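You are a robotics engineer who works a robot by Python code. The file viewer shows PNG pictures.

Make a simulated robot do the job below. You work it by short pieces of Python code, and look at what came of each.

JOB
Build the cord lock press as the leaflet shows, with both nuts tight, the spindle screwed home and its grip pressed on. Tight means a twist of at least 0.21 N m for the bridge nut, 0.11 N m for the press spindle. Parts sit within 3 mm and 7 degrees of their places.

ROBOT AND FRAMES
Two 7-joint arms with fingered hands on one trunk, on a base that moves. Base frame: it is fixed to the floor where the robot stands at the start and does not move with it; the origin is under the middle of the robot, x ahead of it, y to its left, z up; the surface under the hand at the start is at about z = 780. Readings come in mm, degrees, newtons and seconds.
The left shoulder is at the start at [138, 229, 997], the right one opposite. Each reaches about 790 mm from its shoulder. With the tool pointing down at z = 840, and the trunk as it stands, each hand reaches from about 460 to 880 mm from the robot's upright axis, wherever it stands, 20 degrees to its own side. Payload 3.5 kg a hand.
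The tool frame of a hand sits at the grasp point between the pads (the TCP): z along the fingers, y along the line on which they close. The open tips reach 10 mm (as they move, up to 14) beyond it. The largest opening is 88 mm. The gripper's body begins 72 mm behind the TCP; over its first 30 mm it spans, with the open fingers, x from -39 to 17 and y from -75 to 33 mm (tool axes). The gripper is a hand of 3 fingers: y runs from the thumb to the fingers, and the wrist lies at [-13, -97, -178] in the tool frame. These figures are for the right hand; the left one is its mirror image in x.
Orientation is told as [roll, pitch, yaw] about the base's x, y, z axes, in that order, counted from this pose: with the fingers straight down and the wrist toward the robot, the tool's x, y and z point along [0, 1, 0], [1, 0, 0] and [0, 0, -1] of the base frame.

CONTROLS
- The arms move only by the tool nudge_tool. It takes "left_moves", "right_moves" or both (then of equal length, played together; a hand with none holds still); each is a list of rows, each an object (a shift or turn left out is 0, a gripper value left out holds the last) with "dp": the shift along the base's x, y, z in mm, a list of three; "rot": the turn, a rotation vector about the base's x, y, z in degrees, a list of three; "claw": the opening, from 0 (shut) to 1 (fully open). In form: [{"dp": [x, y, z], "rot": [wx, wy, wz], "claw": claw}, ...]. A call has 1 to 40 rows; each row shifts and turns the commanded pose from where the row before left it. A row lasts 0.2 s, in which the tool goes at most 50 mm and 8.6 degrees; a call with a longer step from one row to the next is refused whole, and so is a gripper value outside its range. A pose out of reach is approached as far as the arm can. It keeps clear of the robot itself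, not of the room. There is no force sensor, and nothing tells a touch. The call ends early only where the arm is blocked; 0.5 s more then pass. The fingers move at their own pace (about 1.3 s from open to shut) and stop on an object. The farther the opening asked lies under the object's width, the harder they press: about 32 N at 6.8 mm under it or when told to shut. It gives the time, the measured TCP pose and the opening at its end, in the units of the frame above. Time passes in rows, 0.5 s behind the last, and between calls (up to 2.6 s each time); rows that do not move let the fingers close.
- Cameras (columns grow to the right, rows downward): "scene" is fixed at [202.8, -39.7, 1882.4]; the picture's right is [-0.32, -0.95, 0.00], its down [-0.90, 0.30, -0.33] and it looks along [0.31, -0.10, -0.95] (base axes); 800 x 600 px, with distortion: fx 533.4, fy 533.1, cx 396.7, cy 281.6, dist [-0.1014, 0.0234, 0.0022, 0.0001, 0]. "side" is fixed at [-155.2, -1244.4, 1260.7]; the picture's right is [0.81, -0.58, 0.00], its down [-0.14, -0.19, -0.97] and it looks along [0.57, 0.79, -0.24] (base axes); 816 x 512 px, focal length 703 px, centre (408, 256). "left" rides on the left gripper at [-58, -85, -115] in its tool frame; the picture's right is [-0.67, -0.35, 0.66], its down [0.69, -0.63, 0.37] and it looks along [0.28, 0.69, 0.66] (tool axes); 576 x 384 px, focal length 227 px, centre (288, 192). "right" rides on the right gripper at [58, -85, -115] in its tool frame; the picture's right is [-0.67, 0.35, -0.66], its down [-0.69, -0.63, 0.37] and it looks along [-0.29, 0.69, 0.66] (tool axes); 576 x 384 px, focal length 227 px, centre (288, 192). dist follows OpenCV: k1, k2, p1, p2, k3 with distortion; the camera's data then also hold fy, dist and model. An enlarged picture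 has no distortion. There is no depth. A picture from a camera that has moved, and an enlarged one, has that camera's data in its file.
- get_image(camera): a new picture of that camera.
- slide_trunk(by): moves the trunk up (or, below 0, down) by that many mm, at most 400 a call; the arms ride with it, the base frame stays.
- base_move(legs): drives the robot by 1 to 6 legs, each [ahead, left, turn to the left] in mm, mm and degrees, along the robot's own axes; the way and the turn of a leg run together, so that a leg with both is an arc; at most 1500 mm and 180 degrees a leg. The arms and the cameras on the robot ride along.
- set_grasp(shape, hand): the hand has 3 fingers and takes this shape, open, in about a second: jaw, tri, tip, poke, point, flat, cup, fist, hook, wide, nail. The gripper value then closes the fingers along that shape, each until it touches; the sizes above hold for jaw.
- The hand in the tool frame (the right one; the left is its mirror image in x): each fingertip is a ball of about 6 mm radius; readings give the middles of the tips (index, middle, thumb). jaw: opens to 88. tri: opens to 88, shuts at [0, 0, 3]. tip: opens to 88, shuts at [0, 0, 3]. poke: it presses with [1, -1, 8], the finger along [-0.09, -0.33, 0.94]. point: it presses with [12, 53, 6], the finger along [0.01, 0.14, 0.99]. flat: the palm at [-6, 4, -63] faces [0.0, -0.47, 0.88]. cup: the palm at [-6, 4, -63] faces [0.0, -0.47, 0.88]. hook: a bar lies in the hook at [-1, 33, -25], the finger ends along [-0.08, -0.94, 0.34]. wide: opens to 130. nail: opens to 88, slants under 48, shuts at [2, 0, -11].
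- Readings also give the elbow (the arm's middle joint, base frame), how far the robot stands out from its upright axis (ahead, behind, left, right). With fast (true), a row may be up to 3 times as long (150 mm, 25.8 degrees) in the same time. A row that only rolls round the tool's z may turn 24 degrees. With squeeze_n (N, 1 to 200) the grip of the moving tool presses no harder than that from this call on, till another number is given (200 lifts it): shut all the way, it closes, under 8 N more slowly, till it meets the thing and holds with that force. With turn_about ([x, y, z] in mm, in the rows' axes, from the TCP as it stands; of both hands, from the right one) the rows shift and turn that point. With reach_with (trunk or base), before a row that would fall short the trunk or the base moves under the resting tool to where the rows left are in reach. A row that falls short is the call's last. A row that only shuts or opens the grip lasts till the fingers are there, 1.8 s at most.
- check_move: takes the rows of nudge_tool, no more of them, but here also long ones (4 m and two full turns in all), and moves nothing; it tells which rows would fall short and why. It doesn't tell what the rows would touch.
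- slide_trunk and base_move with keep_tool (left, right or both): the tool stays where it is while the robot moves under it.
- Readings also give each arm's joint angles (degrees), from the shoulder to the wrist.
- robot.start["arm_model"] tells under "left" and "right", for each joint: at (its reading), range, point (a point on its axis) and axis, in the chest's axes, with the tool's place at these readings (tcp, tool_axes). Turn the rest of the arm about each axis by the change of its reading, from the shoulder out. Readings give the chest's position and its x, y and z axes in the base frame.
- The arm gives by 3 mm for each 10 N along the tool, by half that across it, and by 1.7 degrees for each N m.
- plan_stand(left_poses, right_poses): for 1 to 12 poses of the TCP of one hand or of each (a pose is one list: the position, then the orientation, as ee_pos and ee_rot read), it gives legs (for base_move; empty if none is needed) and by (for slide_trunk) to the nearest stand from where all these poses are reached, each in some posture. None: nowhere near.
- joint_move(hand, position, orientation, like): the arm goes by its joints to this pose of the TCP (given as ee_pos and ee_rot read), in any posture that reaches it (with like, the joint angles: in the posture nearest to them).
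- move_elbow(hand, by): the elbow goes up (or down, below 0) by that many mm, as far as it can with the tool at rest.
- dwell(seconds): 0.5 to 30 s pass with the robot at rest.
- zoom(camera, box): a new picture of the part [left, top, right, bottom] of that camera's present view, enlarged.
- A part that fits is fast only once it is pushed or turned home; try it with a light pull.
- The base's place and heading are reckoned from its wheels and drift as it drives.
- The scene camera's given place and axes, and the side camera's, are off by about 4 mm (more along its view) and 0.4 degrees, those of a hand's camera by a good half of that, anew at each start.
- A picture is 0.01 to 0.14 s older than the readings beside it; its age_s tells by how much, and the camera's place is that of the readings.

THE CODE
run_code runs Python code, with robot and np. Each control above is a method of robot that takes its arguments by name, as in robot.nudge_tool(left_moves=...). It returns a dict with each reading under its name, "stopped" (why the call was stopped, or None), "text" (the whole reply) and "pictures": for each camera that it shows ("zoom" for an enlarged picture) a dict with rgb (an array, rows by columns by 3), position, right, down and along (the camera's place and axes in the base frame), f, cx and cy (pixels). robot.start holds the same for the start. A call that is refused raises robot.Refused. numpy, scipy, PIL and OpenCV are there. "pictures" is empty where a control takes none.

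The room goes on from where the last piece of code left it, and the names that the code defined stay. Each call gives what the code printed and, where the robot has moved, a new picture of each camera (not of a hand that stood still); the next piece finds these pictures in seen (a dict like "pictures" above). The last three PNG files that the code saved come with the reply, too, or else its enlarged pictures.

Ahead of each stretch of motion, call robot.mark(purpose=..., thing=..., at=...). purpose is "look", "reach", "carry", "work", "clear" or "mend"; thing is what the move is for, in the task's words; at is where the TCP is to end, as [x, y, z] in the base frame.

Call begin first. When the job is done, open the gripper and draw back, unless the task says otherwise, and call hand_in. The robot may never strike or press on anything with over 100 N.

Request:
begin()

```text
The code runs in /workdir/runs/start0.
t: 0.0
left_ee_pos: [467.2, 10.3, 1141.2]
left_ee_rot: [0.1, 0.1, 0.0]
left_grip_width: 88.0
left_shape: jaw
left_fingertips: [[-5.1, 48.5, 1.7], [9.7, 50.5, 3.0], [-0.4, -49.5, 0.9]]
left_joint angles: [161.9, 51.3, -81.8, 93.0, 145.6, -119.0, 116.9]
left_elbow: [317.0, 293.1, 1233.6]
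right_ee_pos: [400.3, -393.8, 1144.4]
right_ee_rot: [0.1, 0.1, 0.0]
right_grip_width: 87.4
right_shape: jaw
right_fingertips: [[4.5, 48.6, 1.4], [-9.4, 49.6, 3.3], [0.4, -49.4, 1.1]]
right_joint angles: [14.6, 111.2, 69.0, 96.6, 162.6, -144.6, 87.0]
right_elbow: [168.5, -509.1, 1091.2]
trunk travel left (down, up): [-75.0, 380.0]
robot x, y, heading: [1.7, 0.5, -0.0]
stands out: [531.0, 244.0, 349.0, 577.0]
chest position: [85.0, -0.6, 978.4]
chest axes: [[0.9284, 0.0005, -0.3717], [0.0, 1.0, 0.0014], [0.3717, -0.0013, 0.9284]]
at 0 s; pictures: scene, right, left, side
```

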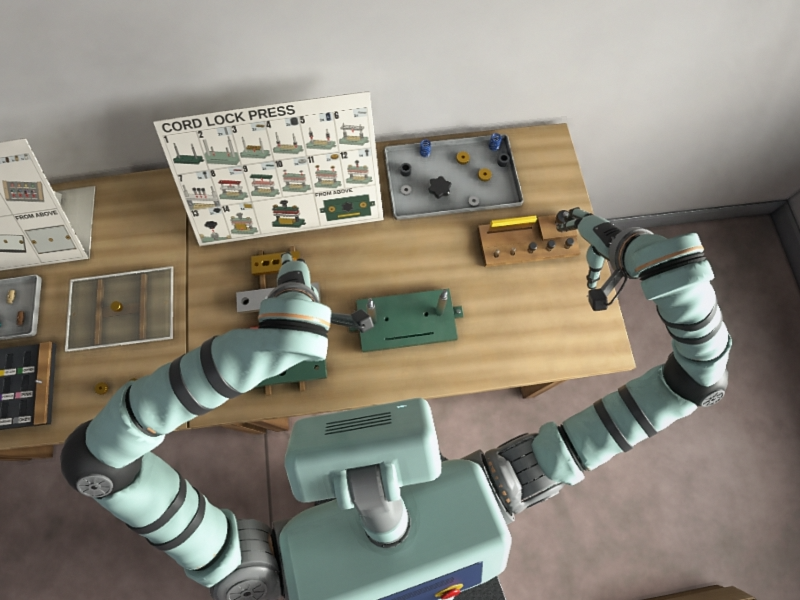

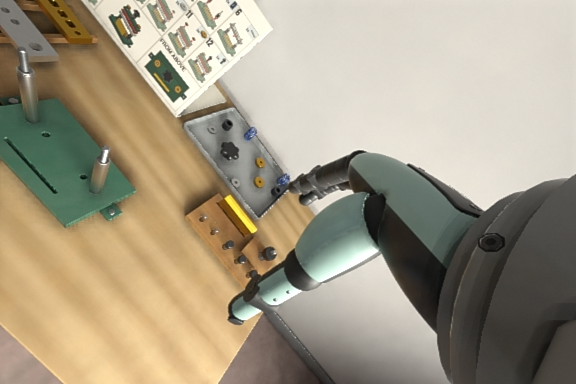

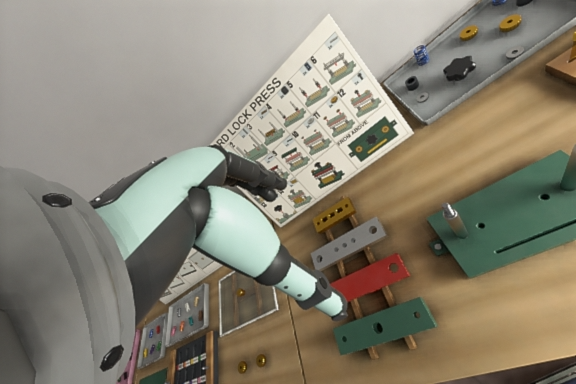

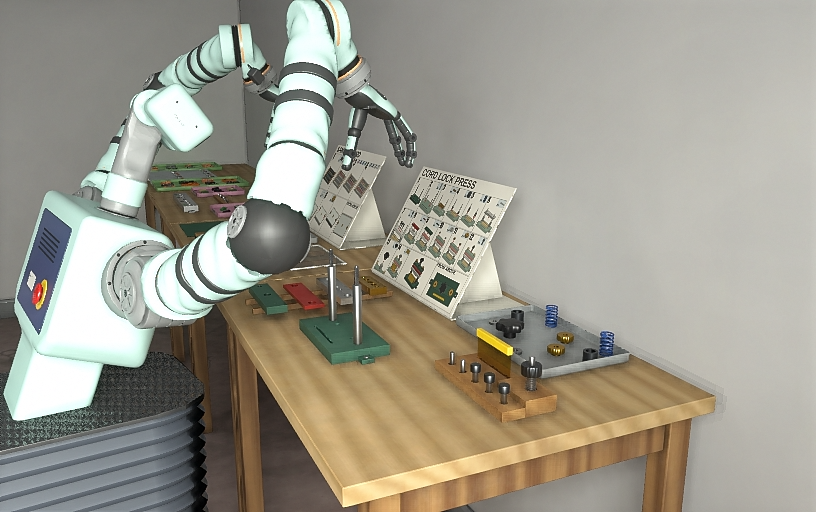

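```python
from PIL import Image
import cv2
def save(p,name):
    Image.fromarray(p['rgb'].astype(np.uint8)).save(name)
def Z(cam,box,name=None):
    r=robot.zoom(camera=cam,box=box)
    p=r['pictures']['zoom']
    if name: save(p,name)
    return p
p=Z('scene',[145,80,395,255],'a.png')
print(p['rgb'].shape,{k:v for k,v in p.items() if k!='rgb'})
print(robot.start.keys())
print(robot.start['arm_model'])
```

```text
(602, 800, 3) {'position': array([ 202.8,  -39.7, 1882.4]), 'right': array([-0.3208, -0.9471,  0.    ]), 'down': array([-0.8954,  0.3033, -0.3261]), 'along': array([ 0.3089, -0.1046, -0.9453]), 'f': 1640.8, 'cx': 805.0, 'cy': 665.0, 'age_s': 0.093}
dict_keys(['stopped', 'text', 't', 'left_ee_pos', 'left_ee_rot', 'left_grip_width', 'left_shape', 'left_fingertips', 'left_joint angles', 'left_elbow', 'right_ee_pos', 'right_ee_rot', 'right_grip_width', 'right_shape', 'right_fingertips', 'right_joint angles', 'right_elbow', 'trunk travel left (down, up)', 'robot x, y, heading', 'stands out', 'chest position', 'chest axes', 'pictures', 'arm_model'])
{'left': {'at': [161.88, 51.28, -81.75, 93.0, 145.61, -118.99, 116.94], 'range': [[-66.0, 170.0], [-23.0, 147.0], [-147.0, 147.0], [2.0, 144.0], [-164.0, 164.0], [-164.0, 164.0], [-172.0, 172.0]], 'point': [[36.0, 174.3, -0.1], [42.0, 230.3, 37.0], [65.0, 257.7, 119.9], [119.6, 294.3, 322.3], [128.9, 213.2, 372.7], [133.0, 25.4, 422.7], [180.1, 25.4, 394.3]], 'axis': [[0.0007, -0.9557, -0.2943], [-0.9516, -0.0911, 0.2935], [-0.2541, -0.3039, -0.9182], [0.9666, -0.0459, -0.2523], [-0.0212, 0.9662, -0.2569], [-0.8263, 0.392, -0.4045], [-0.8571, 0.001, 0.5152]], 'slides': [False, False, False, False, False, False, False], 'tcp': [289.4, 12.5, 294.1], 'tool_axes': [[0.0003, 1.0, -0.0015], [0.9273, 0.0003, 0.3744], [0.3744, -0.0015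, -0.9273]]}, 'right': {'at': [14.6, 111.2, 69.04, 96.61, 162.61, -144.56, 86.99], 'range': [[-66.0, 170.0], [-23.0, 147.0], [-147.0, 147.0], [2.0, 144.0], [-164.0, 164.0], [-164.0, 164.0], [-172.0, 172.0]], 'point': [[35.8, -171.7, 0.3], [40.8, -238.9, 1.1], [39.0, -323.2, 33.6], [38.0, -509.4, 136.4], [47.8, -492.8, 230.4], [69.1, -403.1, 401.5], [116.2, -403.2, 373.2]], 'axis': [[-0.0016, -0.955, 0.2967], [-0.9668, -0.0743, -0.2445], [-0.0195, -0.9326, 0.3605], [-0.994, 0.057, 0.0936], [0.1093, 0.4614, 0.8804], [0.8743, -0.0454, 0.4833], [0.857, -0.0014, -0.5154]], 'slides': [False, False, False, False, False, False, False], 'tcp': [225.5, -390.7, 272.9], 'tool_axes': [[0.0007, 1.0, -0.0015], [0.9273, -0.0001, 0.3742], [0.3742, -0.0017, -0.9273]]}}
at 0 s; pictures: a.png
```

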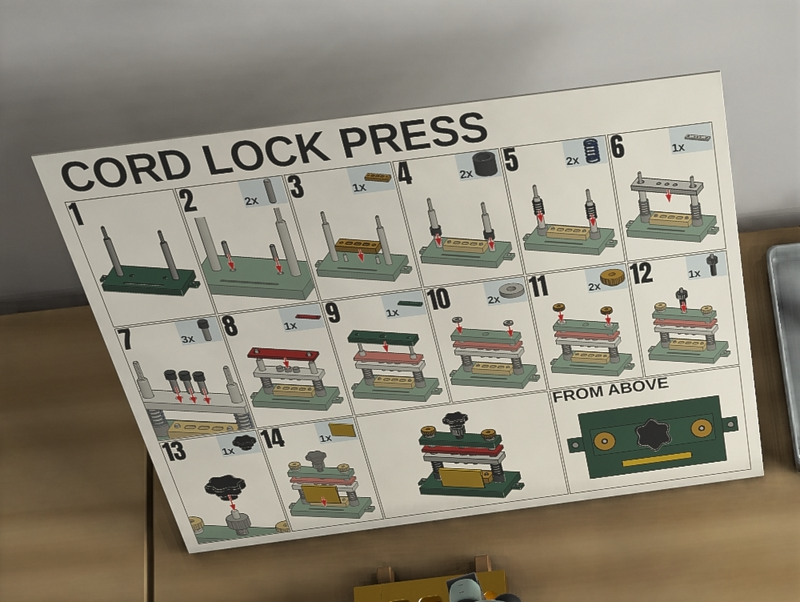

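```python
Z('scene',[160,120,280,210],'a.png');Z('scene',[260,105,380,195],'b.png');Z('scene',[175,165,295,255],'c.png')
```

```text
at 0 s; pictures: a.png, b.png, c.png
```

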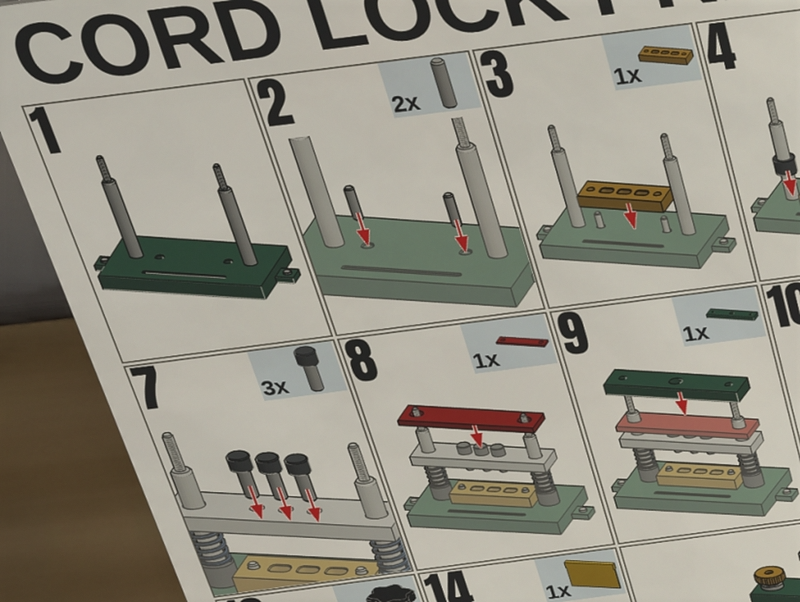

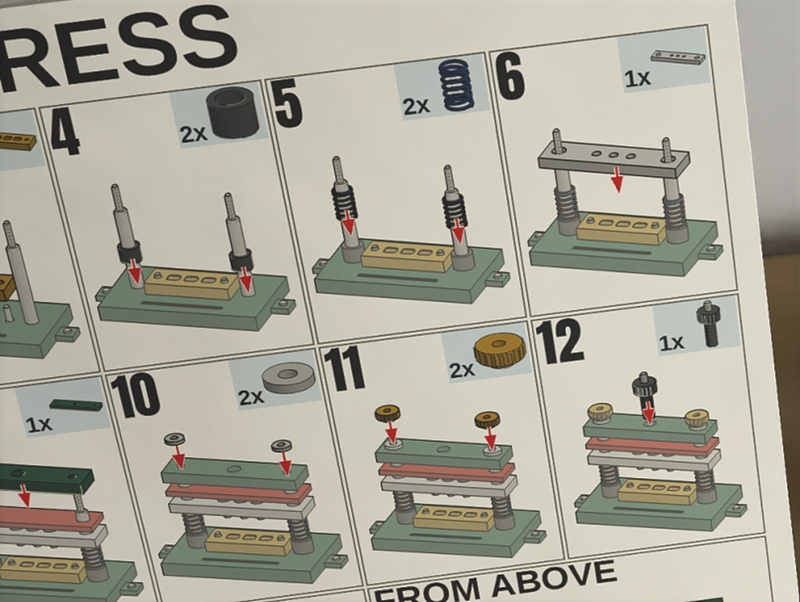

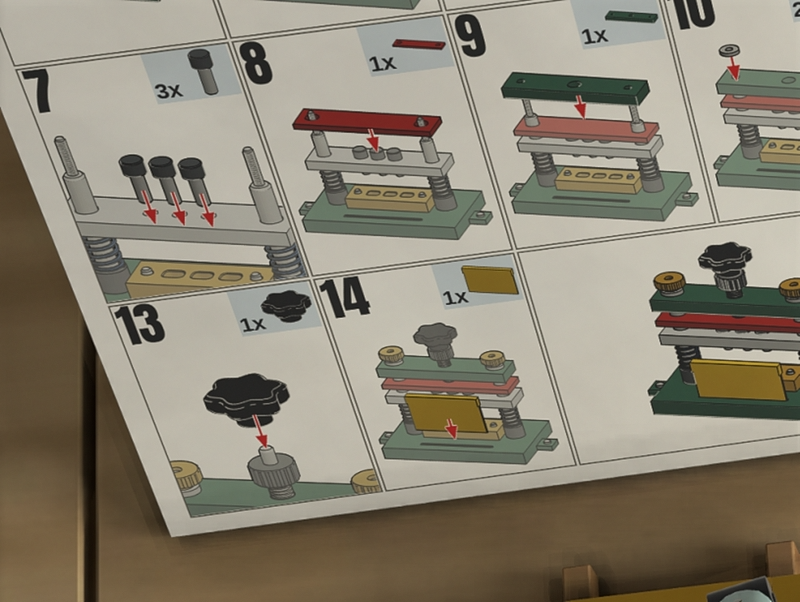

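```python
Z('scene',[260,160,390,245],'a.png');Z('scene',[380,120,530,230],'b.png');Z('scene',[465,195,595,285],'c.png')
```

```text
at 0 s; pictures: a.png, b.png, c.png
```

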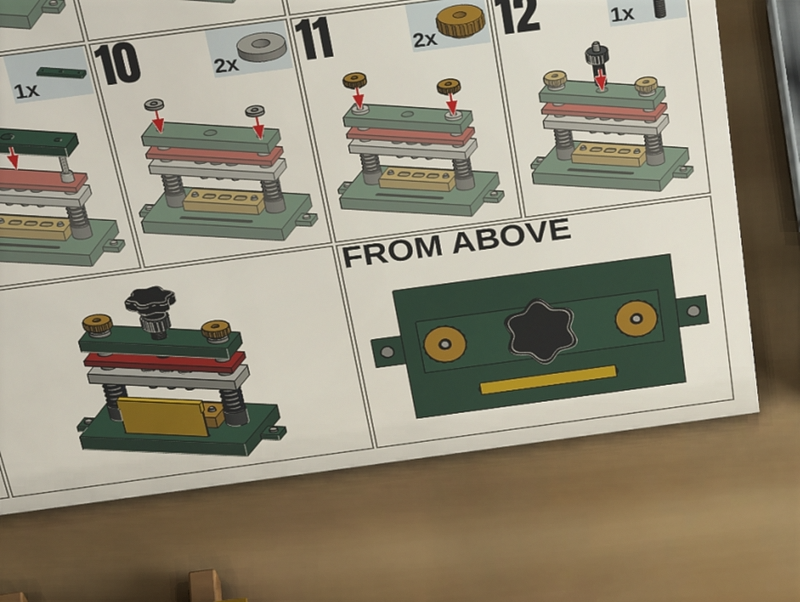

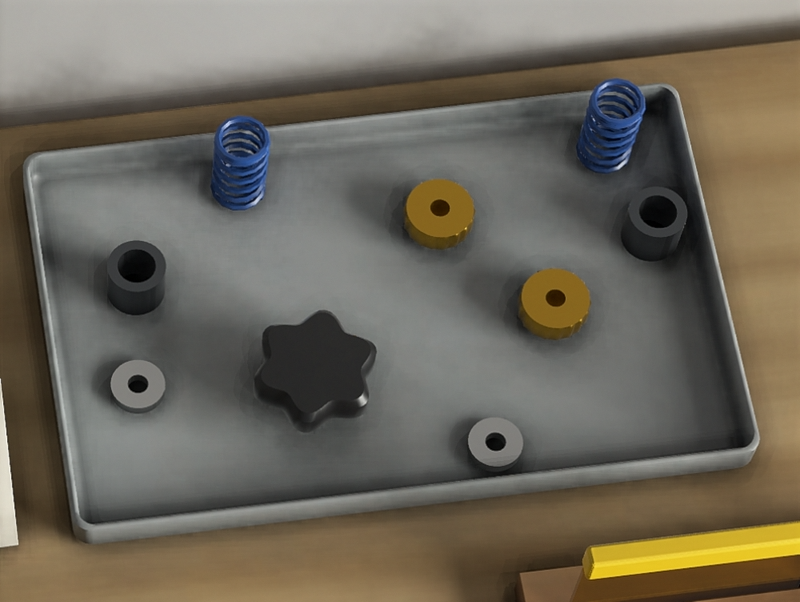

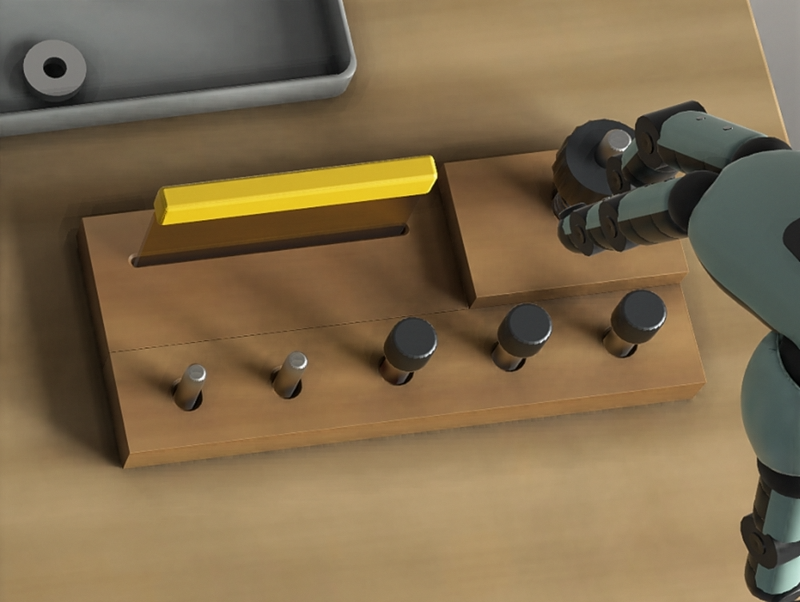

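```python
Z('scene',[345,265,475,365],'a.png');Z('side',[420,290,640,430],'b.png');Z('side',[235,235,405,375],'c.png')
```

```text
at 0 s; pictures: a.png, b.png, c.png
```

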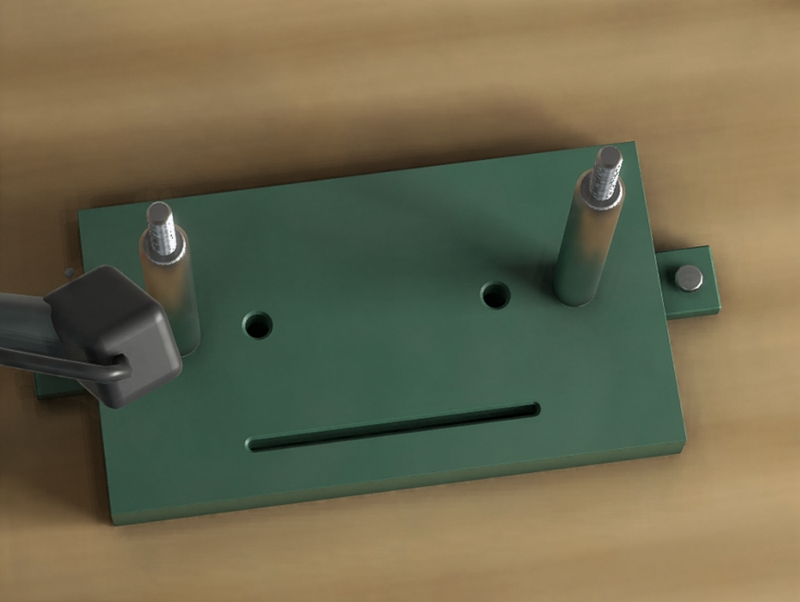

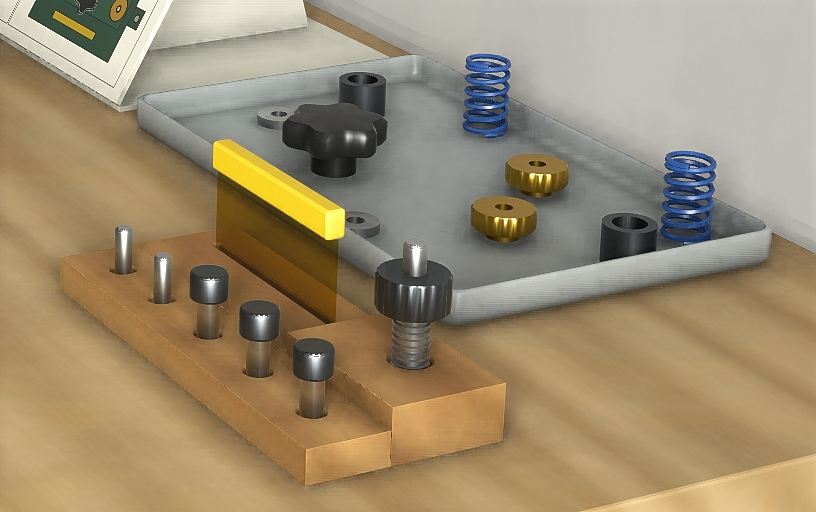

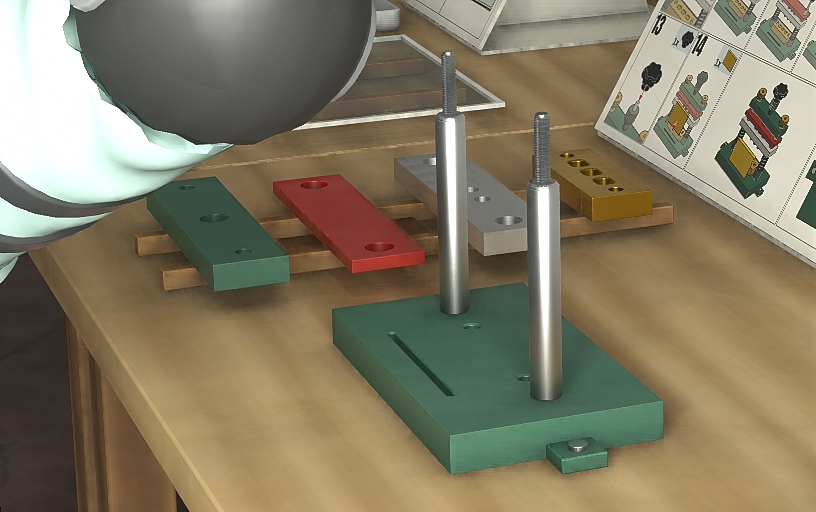

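```python
from scipy.spatial.transform import Rotation as Rot
np.set_printoptions(precision=2,suppress=True,linewidth=160)
P={}
def Z(cam,box,name=None,key=None):
    r=robot.zoom(camera=cam,box=[float(b) for b in box])
    p=r['pictures']['zoom']; p['cam']=cam
    if name: save(p,name)
    if key: P[key]=p
    return p
def ray(p,u,v):
    x=(u-p['cx'])/p['f']; y=(v-p['cy'])/p.get('fy',p['f'])
    if 'dist' in p:
        K=np.array([[p['f'],0,p['cx']],[0,p['fy'],p['cy']],[0,0,1]])
        x,y=cv2.undistortPoints(np.array([[[u,v]]],float),K,np.array(p['dist'],float))[0,0]
    d=np.array(p['along'])+x*np.array(p['right'])+y*np.array(p['down'])
    return np.array(p['position'],float),d/np.linalg.norm(d)
def proj(p,X):
    d=np.array(X,float)-p['position']
    x=d@p['right']/(d@p['along']); y=d@p['down']/(d@p['along'])
    if 'dist' in p:
        k1,k2,p1,p2,k3=p['dist']; r2=x*x+y*y; c=1+k1*r2+k2*r2*r2+k3*r2**3
        x,y=x*c+2*p1*x*y+p2*(r2+2*x*x), y*c+p1*(r2+2*y*y)+2*p2*x*y
    return np.array([p['cx']+p['f']*x,p['cy']+p.get('fy',p['f'])*y]).T
def onz(p,u,v,z):
    o,d=ray(p,u,v); return o+d*(z-o[2])/d[2]
def tri(*obs):
    A=np.zeros((3,3));b=np.zeros(3);rs=[]
    for p,u,v in obs:
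        o,d=ray(p,u,v);M=np.eye(3)-np.outer(d,d);A+=M;b+=M@o;rs.append((o,M))
    X=np.linalg.solve(A,b)
    return X,[round(float(np.linalg.norm(M@(X-o))),2) for o,M in rs]
for k,p in robot.start['pictures'].items():
    print(k,{a:b for a,b in p.items() if a!='rgb'})
Z('left',[295,185,455,365],'a.png','L0pl');Z('left',[420,130,576,290],'b.png','L0base');Z('left',[380,0,576,130],'c.png','L0tray')
```

```text
scene {'position': array([ 202.8,  -39.7, 1882.4]), 'right': array([-0.32, -0.95,  0.  ]), 'down': array([-0.9 ,  0.3 , -0.33]), 'along': array([ 0.31, -0.1 , -0.95]), 'f': 533.4, 'cx': 396.7, 'cy': 281.6, 'fy': 533.1, 'dist': array([-0.1 ,  0.02,  0.  ,  0.  ,  0.  ]), 'model': 'radial', 'age_s': 0.093}
right {'position': array([ 313. , -335.3, 1258.5]), 'right': array([ 0.35, -0.67,  0.66]), 'down': array([-0.63, -0.69, -0.37]), 'along': array([ 0.69, -0.28, -0.66]), 'f': 227.2, 'cx': 288.0, 'cy': 192.0, 'age_s': 0.024}
left {'position': array([ 381.7,  -49.1, 1255.9]), 'right': array([-0.35, -0.67, -0.66]), 'down': array([-0.63,  0.69, -0.37]), 'along': array([ 0.69,  0.29, -0.66]), 'f': 227.2, 'cx': 288.0, 'cy': 192.0, 'age_s': 0.049}
side {'position': array([ -155.2, -1244.4,  1260.7]), 'right': array([ 0.81, -0.58,  0.  ]), 'down': array([-0.14, -0.19, -0.97]), 'along': array([ 0.57,  0.79, -0.24]), 'f': 703.4, 'cx': 408.0, 'cy': 256.0, 'age_s': 0.068}
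at 0 s; pictures: a.png, b.png, c.png
```

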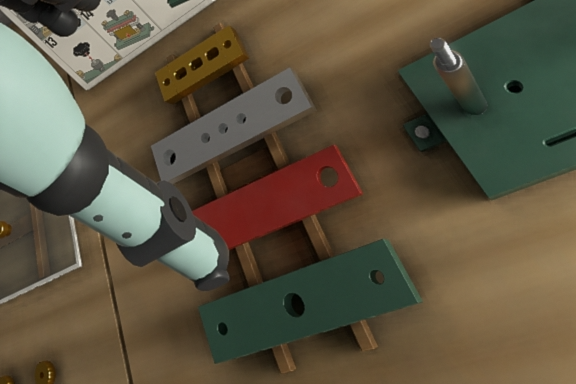

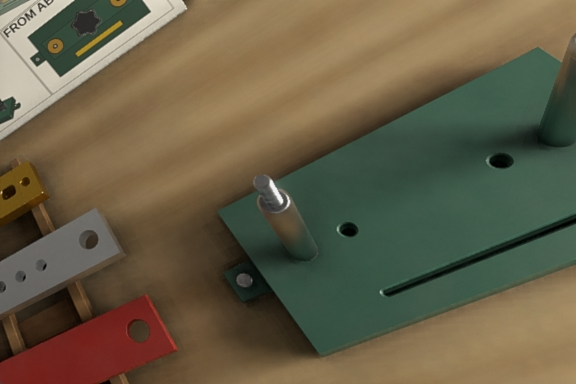

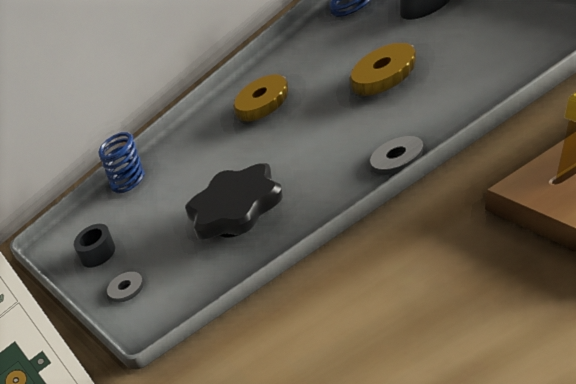

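```python
np.set_printoptions(precision=3,suppress=True,linewidth=160)
Z('scene',[345,265,475,365],None,'Sbase');Z('side',[420,290,640,430],None,'Dtr');Z('side',[235,235,405,375],None,'Dbase')
Z('scene',[380,120,530,230],None,'Stray');Z('scene',[465,195,595,285],None,'Srack')
Z('right',[0,40,160,240],'a.png','R0base');Z('right',[175,100,305,220],'b.png','R0tray');Z('right',[180,185,300,295],'c.png','R0rack')
for k in P: print(k,P[k]['f'],P[k]['cx'],P[k]['cy'])
```

```text
L0pl 484.8 102.4 14.9
L0base 545.4 -115.2 148.8
L0tray 667.8 -270.4 564.2
Sbase 3196.8 319.6 99.8
Dtr 2572.3 -38.2 -124.3
Dbase 2572.3 729.8 76.8
Stray 2799.8 88.4 868.7
Srack 3200.0 -410.6 555.7
R0base 436.3 553.0 291.8
R0tray 727.2 441.6 294.4
R0rack 793.3 455.6 24.4
at 0 s; pictures: a.png, b.png, c.png
```

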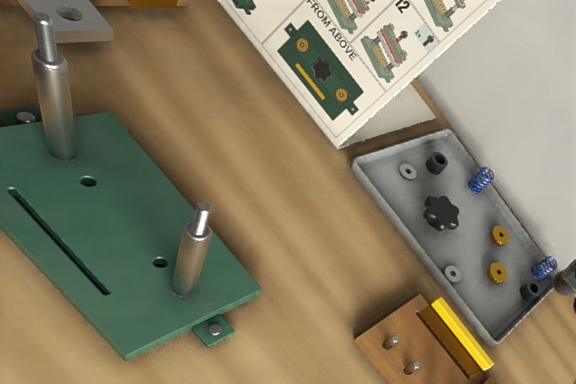

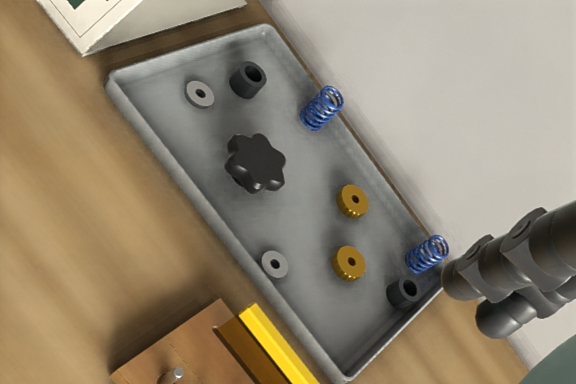

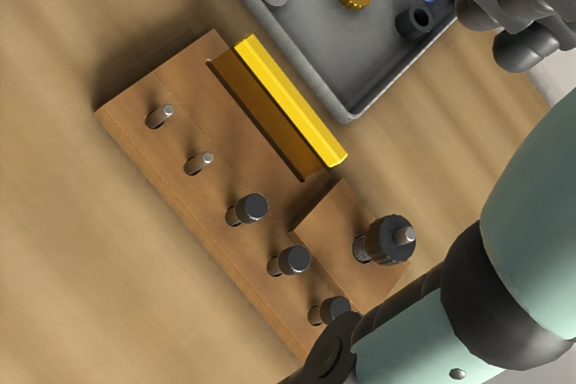

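```python
obs={
'postL':[('Sbase',160,213),('Dbase',449,53),('L0base',263,181),('R0base',44,17)],
'postR':[('Sbase',610,157),('Dbase',542,114),('R0base',203,207)],
'holeL':[('Sbase',258,324),('Dbase',472,325),('L0base',348,229),('R0base',88,181)],
'holeR':[('Sbase',496,294),('Dbase',526,378),('L0base',501,160),('R0base',160,262)],
'cFL':[('Sbase',112,513),('Dbase',332,309),('L0base',321,351)],
'cBL':[('Sbase',78,211),('Dbase',524,283),('L0base',218,212),('R0base',110,113)],
'cBR':[('Sbase',635,141),('Dbase',663,402),('L0base',539,47),('R0base',261,290)],
'cFR':[('Sbase',686,441),('Dbase',451,436),('R0base',127,356)],
'slotL':[('Sbase',250,444),('Dbase',391,333),('L0base',384,293),('R0base',11,190)],
'slotR':[('Sbase',538,408),('Dbase',450,394),('R0base',108,293)],
'pin1':[('Srack',197,372),('Dtr',123,227),('R0rack',168,109)],
'pin2':[('Srack',297,360),('Dtr',162,255),('R0rack',207,157)],
'pu1':[('Srack',413,339),('Dtr',209,271),('R0rack',255,206)],
'pu2':[('Srack',527,325),('Dtr',259,306),('R0rack',298,258)],
'pu3':[('Srack',642,311),('Dtr',313,345)],
'spin':[('Srack',618,140),('Dtr',415,243),('R0rack',409,233)],
'nutA':[('Stray',440,207),('Dtr',537,163),('R0tray',355,199),('L0tray',260,93)],
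'nutB':[('Stray',556,297),('Dtr',504,207),('R0tray',352,261),('L0tray',382,62)],
'wasA':[('Stray',138,383),('Dtr',279,114),('R0tray',200,93),('L0tray',124,285)],
'wasB':[('Stray',495,441),('Dtr',356,220),('R0tray',275,263),('L0tray',396,151)],
'slvA':[('Stray',136,263),('Dtr',362,78),('R0tray',253,74),('L0tray',91,236)],
'slvB':[('Stray',658,210),('Dtr',629,222),('R0tray',408,287)],
'sprA':[('Stray',242,141),('Dtr',488,62),('R0tray',333,98),('L0tray',116,143)],
'sprB':[('Stray',618,103),('Dtr',690,161),('R0tray',438,246)],
}
for k,o in obs.items():
    print(k,*tri(*[(P[a],u,v) for a,u,v in o]))
```

```text
postL [492.798 -87.26  945.55 ] [3.38, 2.33, 2.47, 3.67]
postR [ 463.698 -224.677  946.6  ] [2.97, 2.31, 2.43]
holeL [ 487.188 -114.322  803.599] [3.77, 2.0, 3.56, 3.66]
holeR [ 470.879 -196.302  802.882] [3.51, 1.5, 3.58, 2.9]
cFL [440.143 -45.647 804.606] [4.05, 0.62, 4.58]
cBL [546.794 -67.686 802.225] [3.86, 2.5, 3.04, 4.4]
cBR [ 507.943 -262.546  801.977] [3.22, 1.99, 3.76, 3.85]
cFR [ 399.811 -241.989  803.172] [4.01, 2.06, 2.99]
slotL [447.83  -98.322 802.296] [3.76, 2.44, 3.98, 4.07]
slotR [ 426.331 -196.863  804.601] [3.26, 1.31, 3.21]
pin1 [ 547.51  -387.815  820.428] [2.44, 2.25, 1.12]
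pin2 [ 540.415 -423.696  820.264] [2.51, 2.47, 1.11]
pu1 [ 532.568 -463.438  827.74 ] [2.7, 3.07, 1.01]
pu2 [ 524.568 -504.162  827.838] [2.74, 3.16, 0.87]
pu3 [ 516.953 -545.175  827.541] [2.87, 2.87]
spin [ 569.032 -548.895  860.   ] [1.79, 2.93, 1.18]
nutA [ 802.787 -408.924  801.889] [2.49, 2.62, 3.52, 2.76]
nutB [ 744.449 -440.752  801.886] [2.87, 2.03, 2.97, 3.22]
wasA [ 767.786 -255.152  792.298] [2.89, 1.94, 3.8, 3.16]
wasB [ 691.882 -392.912  792.083] [3.26, 1.95, 2.76, 3.31]
slvA [ 814.966 -270.922  808.06 ] [2.6, 2.0, 4.55, 3.04]
slvB [ 766.272 -497.727  806.614] [1.42, 3.35, 2.33]
sprA [ 848.286 -331.522  827.237] [3.74, 2.08, 4.24, 3.61]
sprB [ 812.547 -494.338  826.055] [2.15, 3.59, 2.12]
at 0 s; pictures: none, as the robot has not moved
```

```python
for nm,(u,v) in {'brassC':(198,63),'grey':(225,125),'red':(272,200),'green':(294,304)}.items():
    print(nm,onz(P['L0pl'],u,v,806))
for nm,(u,v) in {'tFR':(635,368),'tFL':(188,427),'tBR':(567,122)}.items():
    print(nm,onz(robot.start['pictures']['scene'],u,v,780))
R=[[812,-494,815,0,0,-25],[848,-331,815,0,0,-20],[766,-498,800,0,0,-25],[548,-388,815,0,0,-12],[517,-545,825,0,0,-12],[493,-87,980,0,0,0],[487,-114,820,0,0,0],[437,-148,850,0,0,-12],[478,-156,1020,0,0,-12]]
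r=robot.plan_stand(right_poses=R); print(r['text'])
for q in R:
    r=robot.plan_stand(right_poses=[q]); print(q,r['text'])
```

```text
brassC [688.91   71.548 806.   ]
grey [611.323  85.442 806.   ]
red [527.198  87.732 806.   ]
green [453.714 120.88  806.   ]
tFR [ 218.819 -577.063  780.   ]
tFL [402.914 341.829 780.   ]
tBR [ 826.634 -699.706  780.   ]
legs: [[150.0, -225.0, 0.0]]
by: 100.0
[812, -494, 815, 0, 0, -25] legs: [[150.0, -75.0, 0.0]]
by: 0.0
[848, -331, 815, 0, 0, -20] legs: [[225.0, 0.0, 0.0]]
by: 0.0
[766, -498, 800, 0, 0, -25] legs: [[150.0, 0.0, 0.0]]
by: 0.0
[548, -388, 815, 0, 0, -12] legs: []
by: 0.0
[517, -545, 825, 0, 0, -12] legs: []
by: 0.0
[493, -87, 980, 0, 0, 0] legs: []
by: 0.0
[487, -114, 820, 0, 0, 0] legs: []
by: 0.0
[437, -148, 850, 0, 0, -12] legs: []
by: 0.0
[478, -156, 1020, 0, 0, -12] legs: []
by: 0.0
at 0 s; pictures: scene, side
```

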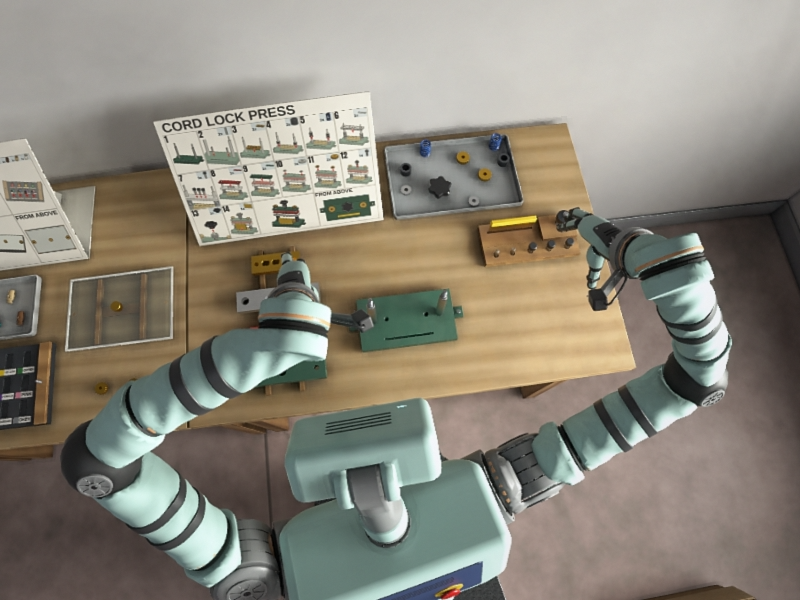

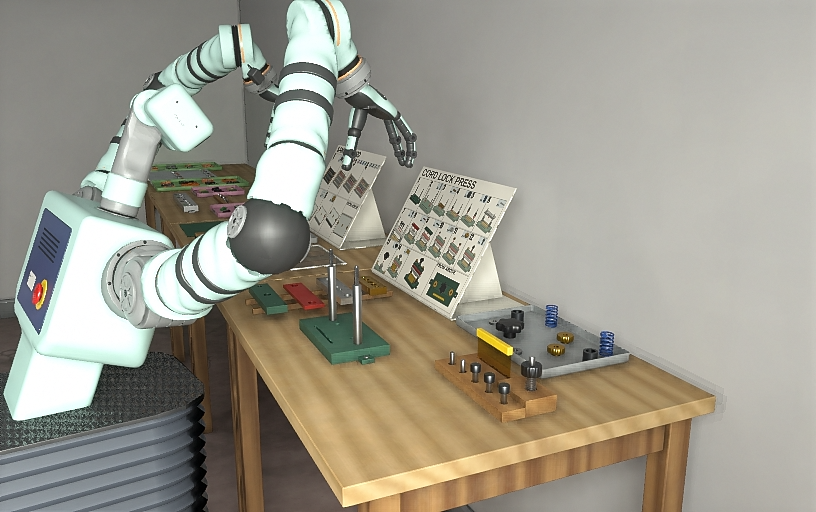

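```python
R0=np.array([[0,1,0],[1,0,0],[0,0,-1.]]).T   # columns: tool x,y,z in base
def Rtool(rpy): return Rot.from_euler('xyz',rpy,degrees=True).as_matrix()@R0
def rpy_of(R): return Rot.from_matrix(R@R0.T).as_euler('xyz',degrees=True)
AM=robot.start['arm_model']
def fk(hand,q,chest=None,all_=False):
    m=AM[hand]; cp,ca=chest or (np.array(robot.start['chest position']),np.array(robot.start['chest axes']))
    Rm=np.eye(3);t=np.zeros(3);pts=[];axs=[]
    for i in range(7):
        a=np.array(m['axis'][i]);a=a/np.linalg.norm(a);p=np.array(m['point'][i])
        pts.append(cp+ca.T@(Rm@p+t));axs.append(ca.T@Rm@a)
        r=Rot.from_rotvec(a*np.radians(q[i]-m['at'][i])).as_matrix()
        t=Rm@(p-r@p)+t;Rm=Rm@r
    X=cp+ca.T@(Rm@np.array(m['tcp'])+t);Rr=ca.T@Rm@np.array(m['tool_axes']).T
    return (X,Rr,np.array(pts),np.array(axs)) if all_ else (X,Rr)
X,Rr,pts,axs=fk('right',AM['right']['at'],all_=True);print(X,rpy_of(Rr));print(pts);print(axs)
print('wrist tool',Rr.T@(pts[5]-X),Rr.T@(pts[6]-X))
cur=np.array(robot.start['right_ee_pos'])
for q in [[812,-494,815,-25],[848,-331,815,-10],[766,-498,800,-25],[768,-255,792,0],[815,-271,800,0],[548,-388,815,-12],[487,-114,820,0]]:
    r=robot.check_move(right_moves=[{'dp':list(np.array(q[:3])-cur),'rot':[0,0,q[3]]}]);print(q,r['text'])
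```

```text
[ 395.791 -391.542 1147.395] [-0.016 -0.156 -0.006]
[[ 118.348 -172.282  965.131]
 [ 123.288 -239.481  963.921]
 [ 133.697 -323.824  994.645]
 [ 170.979 -510.158 1090.196]
 [ 215.017 -493.676 1173.846]
 [ 298.39  -404.187 1324.904]
 [ 331.599 -404.227 1281.123]]
[[ 0.109 -0.955  0.275]
 [-0.988 -0.074  0.132]
 [ 0.116 -0.933  0.341]
 [-0.888  0.056  0.456]
 [ 0.429  0.46   0.777]
 [ 0.991 -0.046  0.124]
 [ 0.604 -0.    -0.797]]
wrist tool [ -12.699  -96.915 -177.77 ] [ -12.725  -63.826 -133.899]
[812, -494, 815, -25] right hand would fall short: row 1 (row 1: the arm is stretched; short by 35.0 mm and 2.0 degrees; no clear posture reaches the last pose from here; it does with the base 100.0 mm ahead and 0.0 to the left; it does with the tool turned by [-13.0, -27.0, 0.0] degrees about the base axes; with reach_with the robot looks for a place from which the rows are in reach)
right fingertips at the last pose, as now bent (base frame): [[857.0, -509.0, 815.0], [852.0, -522.0, 814.0], [765.0, -472.0, 816.0]]
[848, -331, 815, -10] right hand would fall short: row 1 (row 1: joint 2 at its end (1 is at the shoulder); short by 162.0 mm and 2.0 degrees; the last pose is in reach with the trunk moved by -50.0 mm; with reach_with the robot looks for a place from which the rows are in reach)
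right fingertips at the last pose, as now bent (base frame): [[895.0, -334.0, 815.0], [894.0, -347.0, 814.0], [797.0, -321.0, 816.0]]
[766, -498, 800, -25] every row is in reach
right fingertips at the last pose, as now bent (base frame): [[811.0, -513.0, 800.0], [806.0, -526.0, 799.0], [719.0, -476.0, 801.0]]
[768, -255, 792, 0] every row is in reach
right fingertips at the last pose, as now bent (base frame): [[815.0, -249.0, 792.0], [816.0, -263.0, 791.0], [716.0, -254.0, 793.0]]
[815, -271, 800, 0] right hand would fall short: row 1 (row 1: joint 2 at its end (1 is at the shoulder); short by 143.0 mm and 0.0 degrees; another posture of the arm reaches the last pose; with reach_with the robot looks for a place from which the rows are in reach)
right fingertips at the last pose, as now bent (base frame): [[862.0, -265.0, 800.0], [863.0, -279.0, 799.0], [763.0, -270.0, 801.0]]
[548, -388, 815, -12] every row is in reach
right fingertips at the last pose, as now bent (base frame): [[595.0, -392.0, 815.0], [593.0, -406.0, 814.0], [497.0, -377.0, 816.0]]
[487, -114, 820, 0] every row is in reach
right fingertips at the last pose, as now bent (base frame): [[534.0, -108.0, 820.0], [535.0, -122.0, 819.0], [435.0, -113.0, 821.0]]
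at 0 s; pictures: scene, side
```

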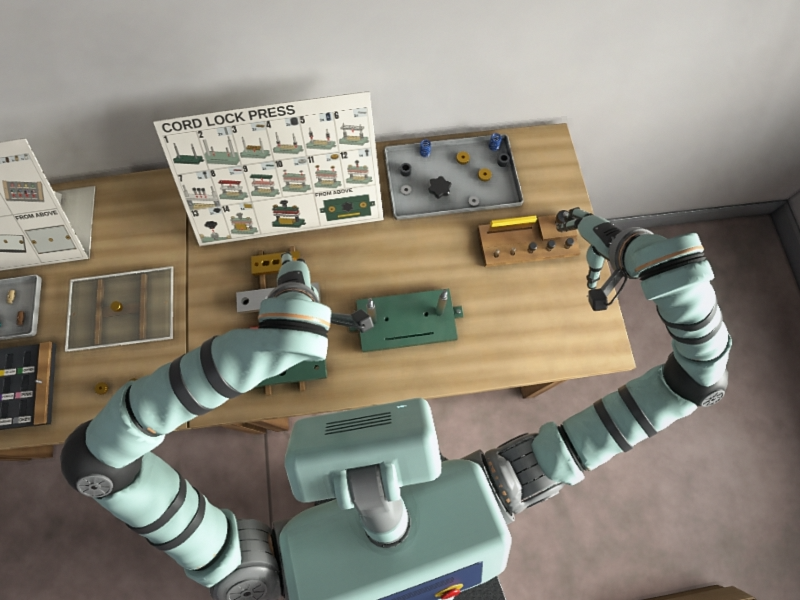

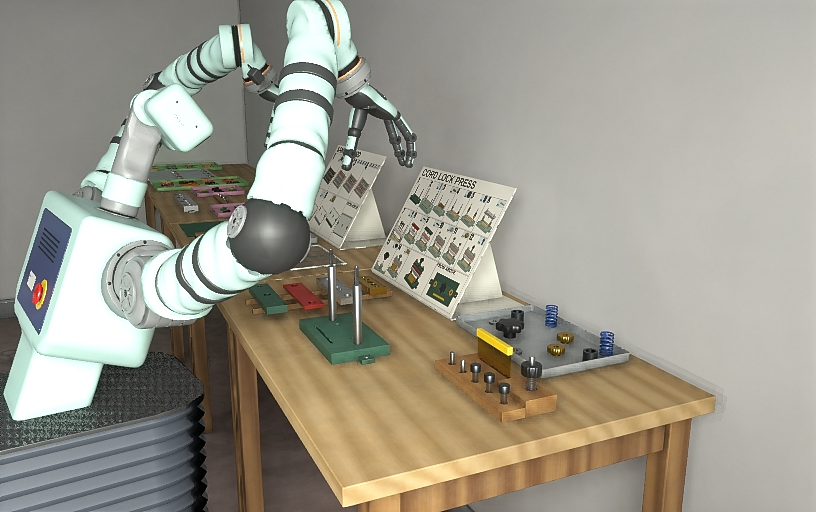

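```python
Z('side',[0,300,400,512],'a.png','Dleg');Z('scene',[150,330,650,600],'b.png','Sleg')
```

```text
at 0 s; pictures: a.png, b.png
```

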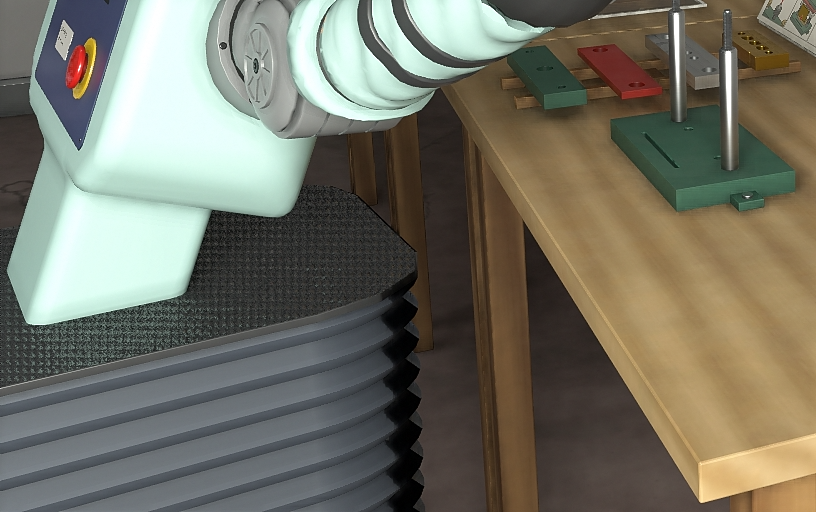

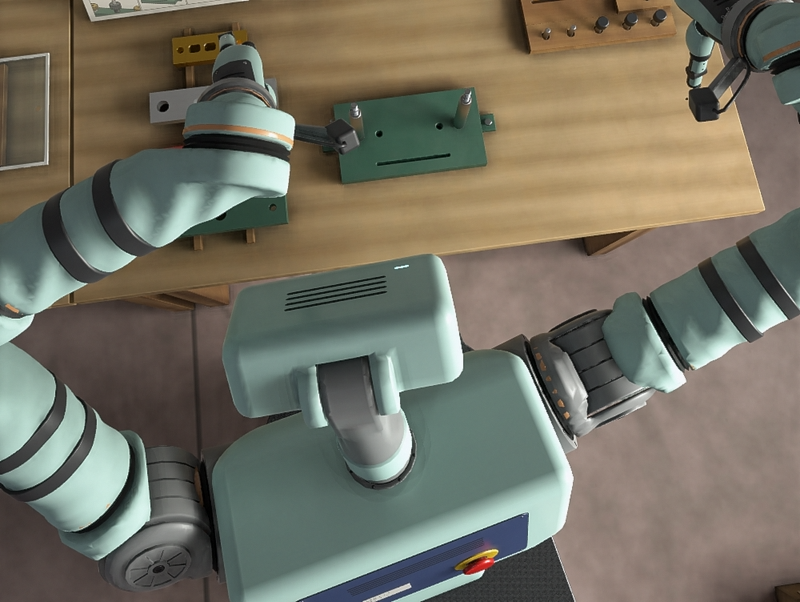

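```python
from scipy.optimize import least_squares
p=P['Dleg']
s=least_squares(lambda v:np.r_[proj(p,[v[0],-v[1],v[2]])-[416,252],proj(p,[v[0],v[1],v[2]])-[350,190]],[240,100,700]);print(s.x,s.fun)
print(onz(p,380,295,s.x[2]),onz(p,0,388,s.x[2]))
print('edge',onz(P['Sleg'],764,208,780),onz(P['Sleg'],74,302,780),onz(p,699,462,780),onz(p,445,85,780))
def ik(hand,X,R,q0,chest=None,wq=0.0):
    rng=np.array(AM[hand]['range'],float)
    def f(q):
        x,r=fk(hand,q,chest)
        return np.r_[x-X,200*Rot.from_matrix(r@R.T).as_rotvec(),wq*(q-q0)]
    q0=np.clip(q0,rng[:,0]+2.1,rng[:,1]-2.1)
    s=least_squares(f,q0,bounds=(rng[:,0]+2,rng[:,1]-2),max_nfev=60)
    return s.x,np.linalg.norm(s.fun[:6])
import time
t=time.time()
q0=np.array(AM['right']['at'])
for yaw in range(-120,181,30):
    for X in [[493,-87,940],[464,-225,940],[490,0,940]]:
        best=min([ik('right',np.array(X),Rtool([0,0,yaw]),qq) for qq in [q0,np.array([100,60,70,80,0,120,0.]),np.array([140,40,80,80,-140,120,-110.]),np.array([100,60,80,80,140,-120,60.])]],key=lambda a:round(a[1]))
        print(yaw,X,np.round(best[0]),round(best[1],1))
print(time.time()-t)
```

```text
[225.47   89.719 738.143] [-0.313  0.326  0.348 -0.363]
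[ 172.299 -154.303  738.143] [ -98.289 -143.606  738.143]
edge [ 221.313 -578.753  780.   ] [401.152 338.4   780.   ] [ 226.499 -574.995  780.   ] [377.211 229.953 780.   ]
-120 [493, -87, 940] [ 163.  -21.  145.   74.  -22.  139. -127.] 36.1
-120 [464, -225, 940] [ 168.  -21.  142.  104.   -5.  100. -123.] 10.6
-120 [490, 0, 940] [ 158.  -21.  145.   55.  -33.  162. -133.] 50.0
-90 [493, -87, 940] [ 168.   34. -135.   98.  162.  -99.  170.] 44.0
-90 [464, -225, 940] [ 90. -21.  28. 117.   0. 162. 123.] 29.5
-90 [490, 0, 940] [ 168.   25. -129.   93.  162.  -95.  170.] 67.0
-60 [493, -87, 940] [ 167.   41. -122.  109.  147. -103.  168.] 0.0
-60 [464, -225, 940] [ -16.  145.   62.  121.  143. -120.  169.] 0.0
-60 [490, 0, 940] [ 166.   26. -118.   95.  156. -106.  170.] 0.0
-30 [493, -87, 940] [ 130.   55.  -75.  121. -148.  139. -113.] 0.0
-30 [464, -225, 940] [  0. 138.  47. 130. 124. -93. 130.] 0.0
-30 [490, 0, 940] [ 136.   39.  -79.  108. -145.  137. -108.] 0.0
0 [493, -87, 940] [ 120.   63.  -64.  127. -142.  118. -130.] 0.0
0 [464, -225, 940] [  0. 125.  47. 132. 116. -79.  92.] 0.0
0 [490, 0, 940] [ 133.   48.  -76.  117. -137.  112. -118.] 0.0
30 [493, -87, 940] [-29. 143.  76. 118. 114. -63.  68.] 0.0
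30 [464, -225, 940] [  3. 118.  42. 128. 124. -65.  46.] 0.0
30 [490, 0, 940] [ 120.   54.  -64.  120. -131.   97. -144.] 0.0
60 [493, -87, 940] [-41. 141.  84. 111. 132. -58.  19.] 0.0
60 [464, -225, 940] [ -2. 119.  41. 118. 150. -63.  -4.] 0.0
60 [490, 0, 940] [  91.   33.  -24.  114.  118. -129.   69.] 0.0
90 [493, -87, 940] [164. -20. 135. 108.  35. 143.  -8.] 0.0
90 [464, -225, 940] [154.  -5. 121. 113.   8. 158. -44.] 0.0
90 [490, 0, 940] [  89.   27.  -18.  103.  133. -134.   42.] 0.0
120 [493, -87, 940] [161. -15. 138.  96.   7. 162. -45.] 0.0
120 [464, -225, 940] [157.  -1. 129. 103.  -6. 156. -63.] 0.0
120 [490, 0, 940] [  97.   33.  -31.   90.  151. -128.    7.] 0.0
150 [493, -87, 940] [162. -12. 145.  86. -10. 162. -67.] 6.0
150 [464, -225, 940] [156.  -4. 132.  97. -20. 157. -88.] 0.0
150 [490, 0, 940] [163. -21. 145.  80.   4. 162. -53.] 23.2
180 [493, -87, 940] [162. -17. 145.  81. -22. 162. -94.] 11.1
180 [464, -225, 940] [ 152.  -14.  125.   95.  -25.  154. -116.] 0.0
180 [490, 0, 940] [161. -21. 145.  72.  -9. 162. -80.] 42.2
15.691511631011963
at 0 s; pictures: none, as the robot has not moved
```

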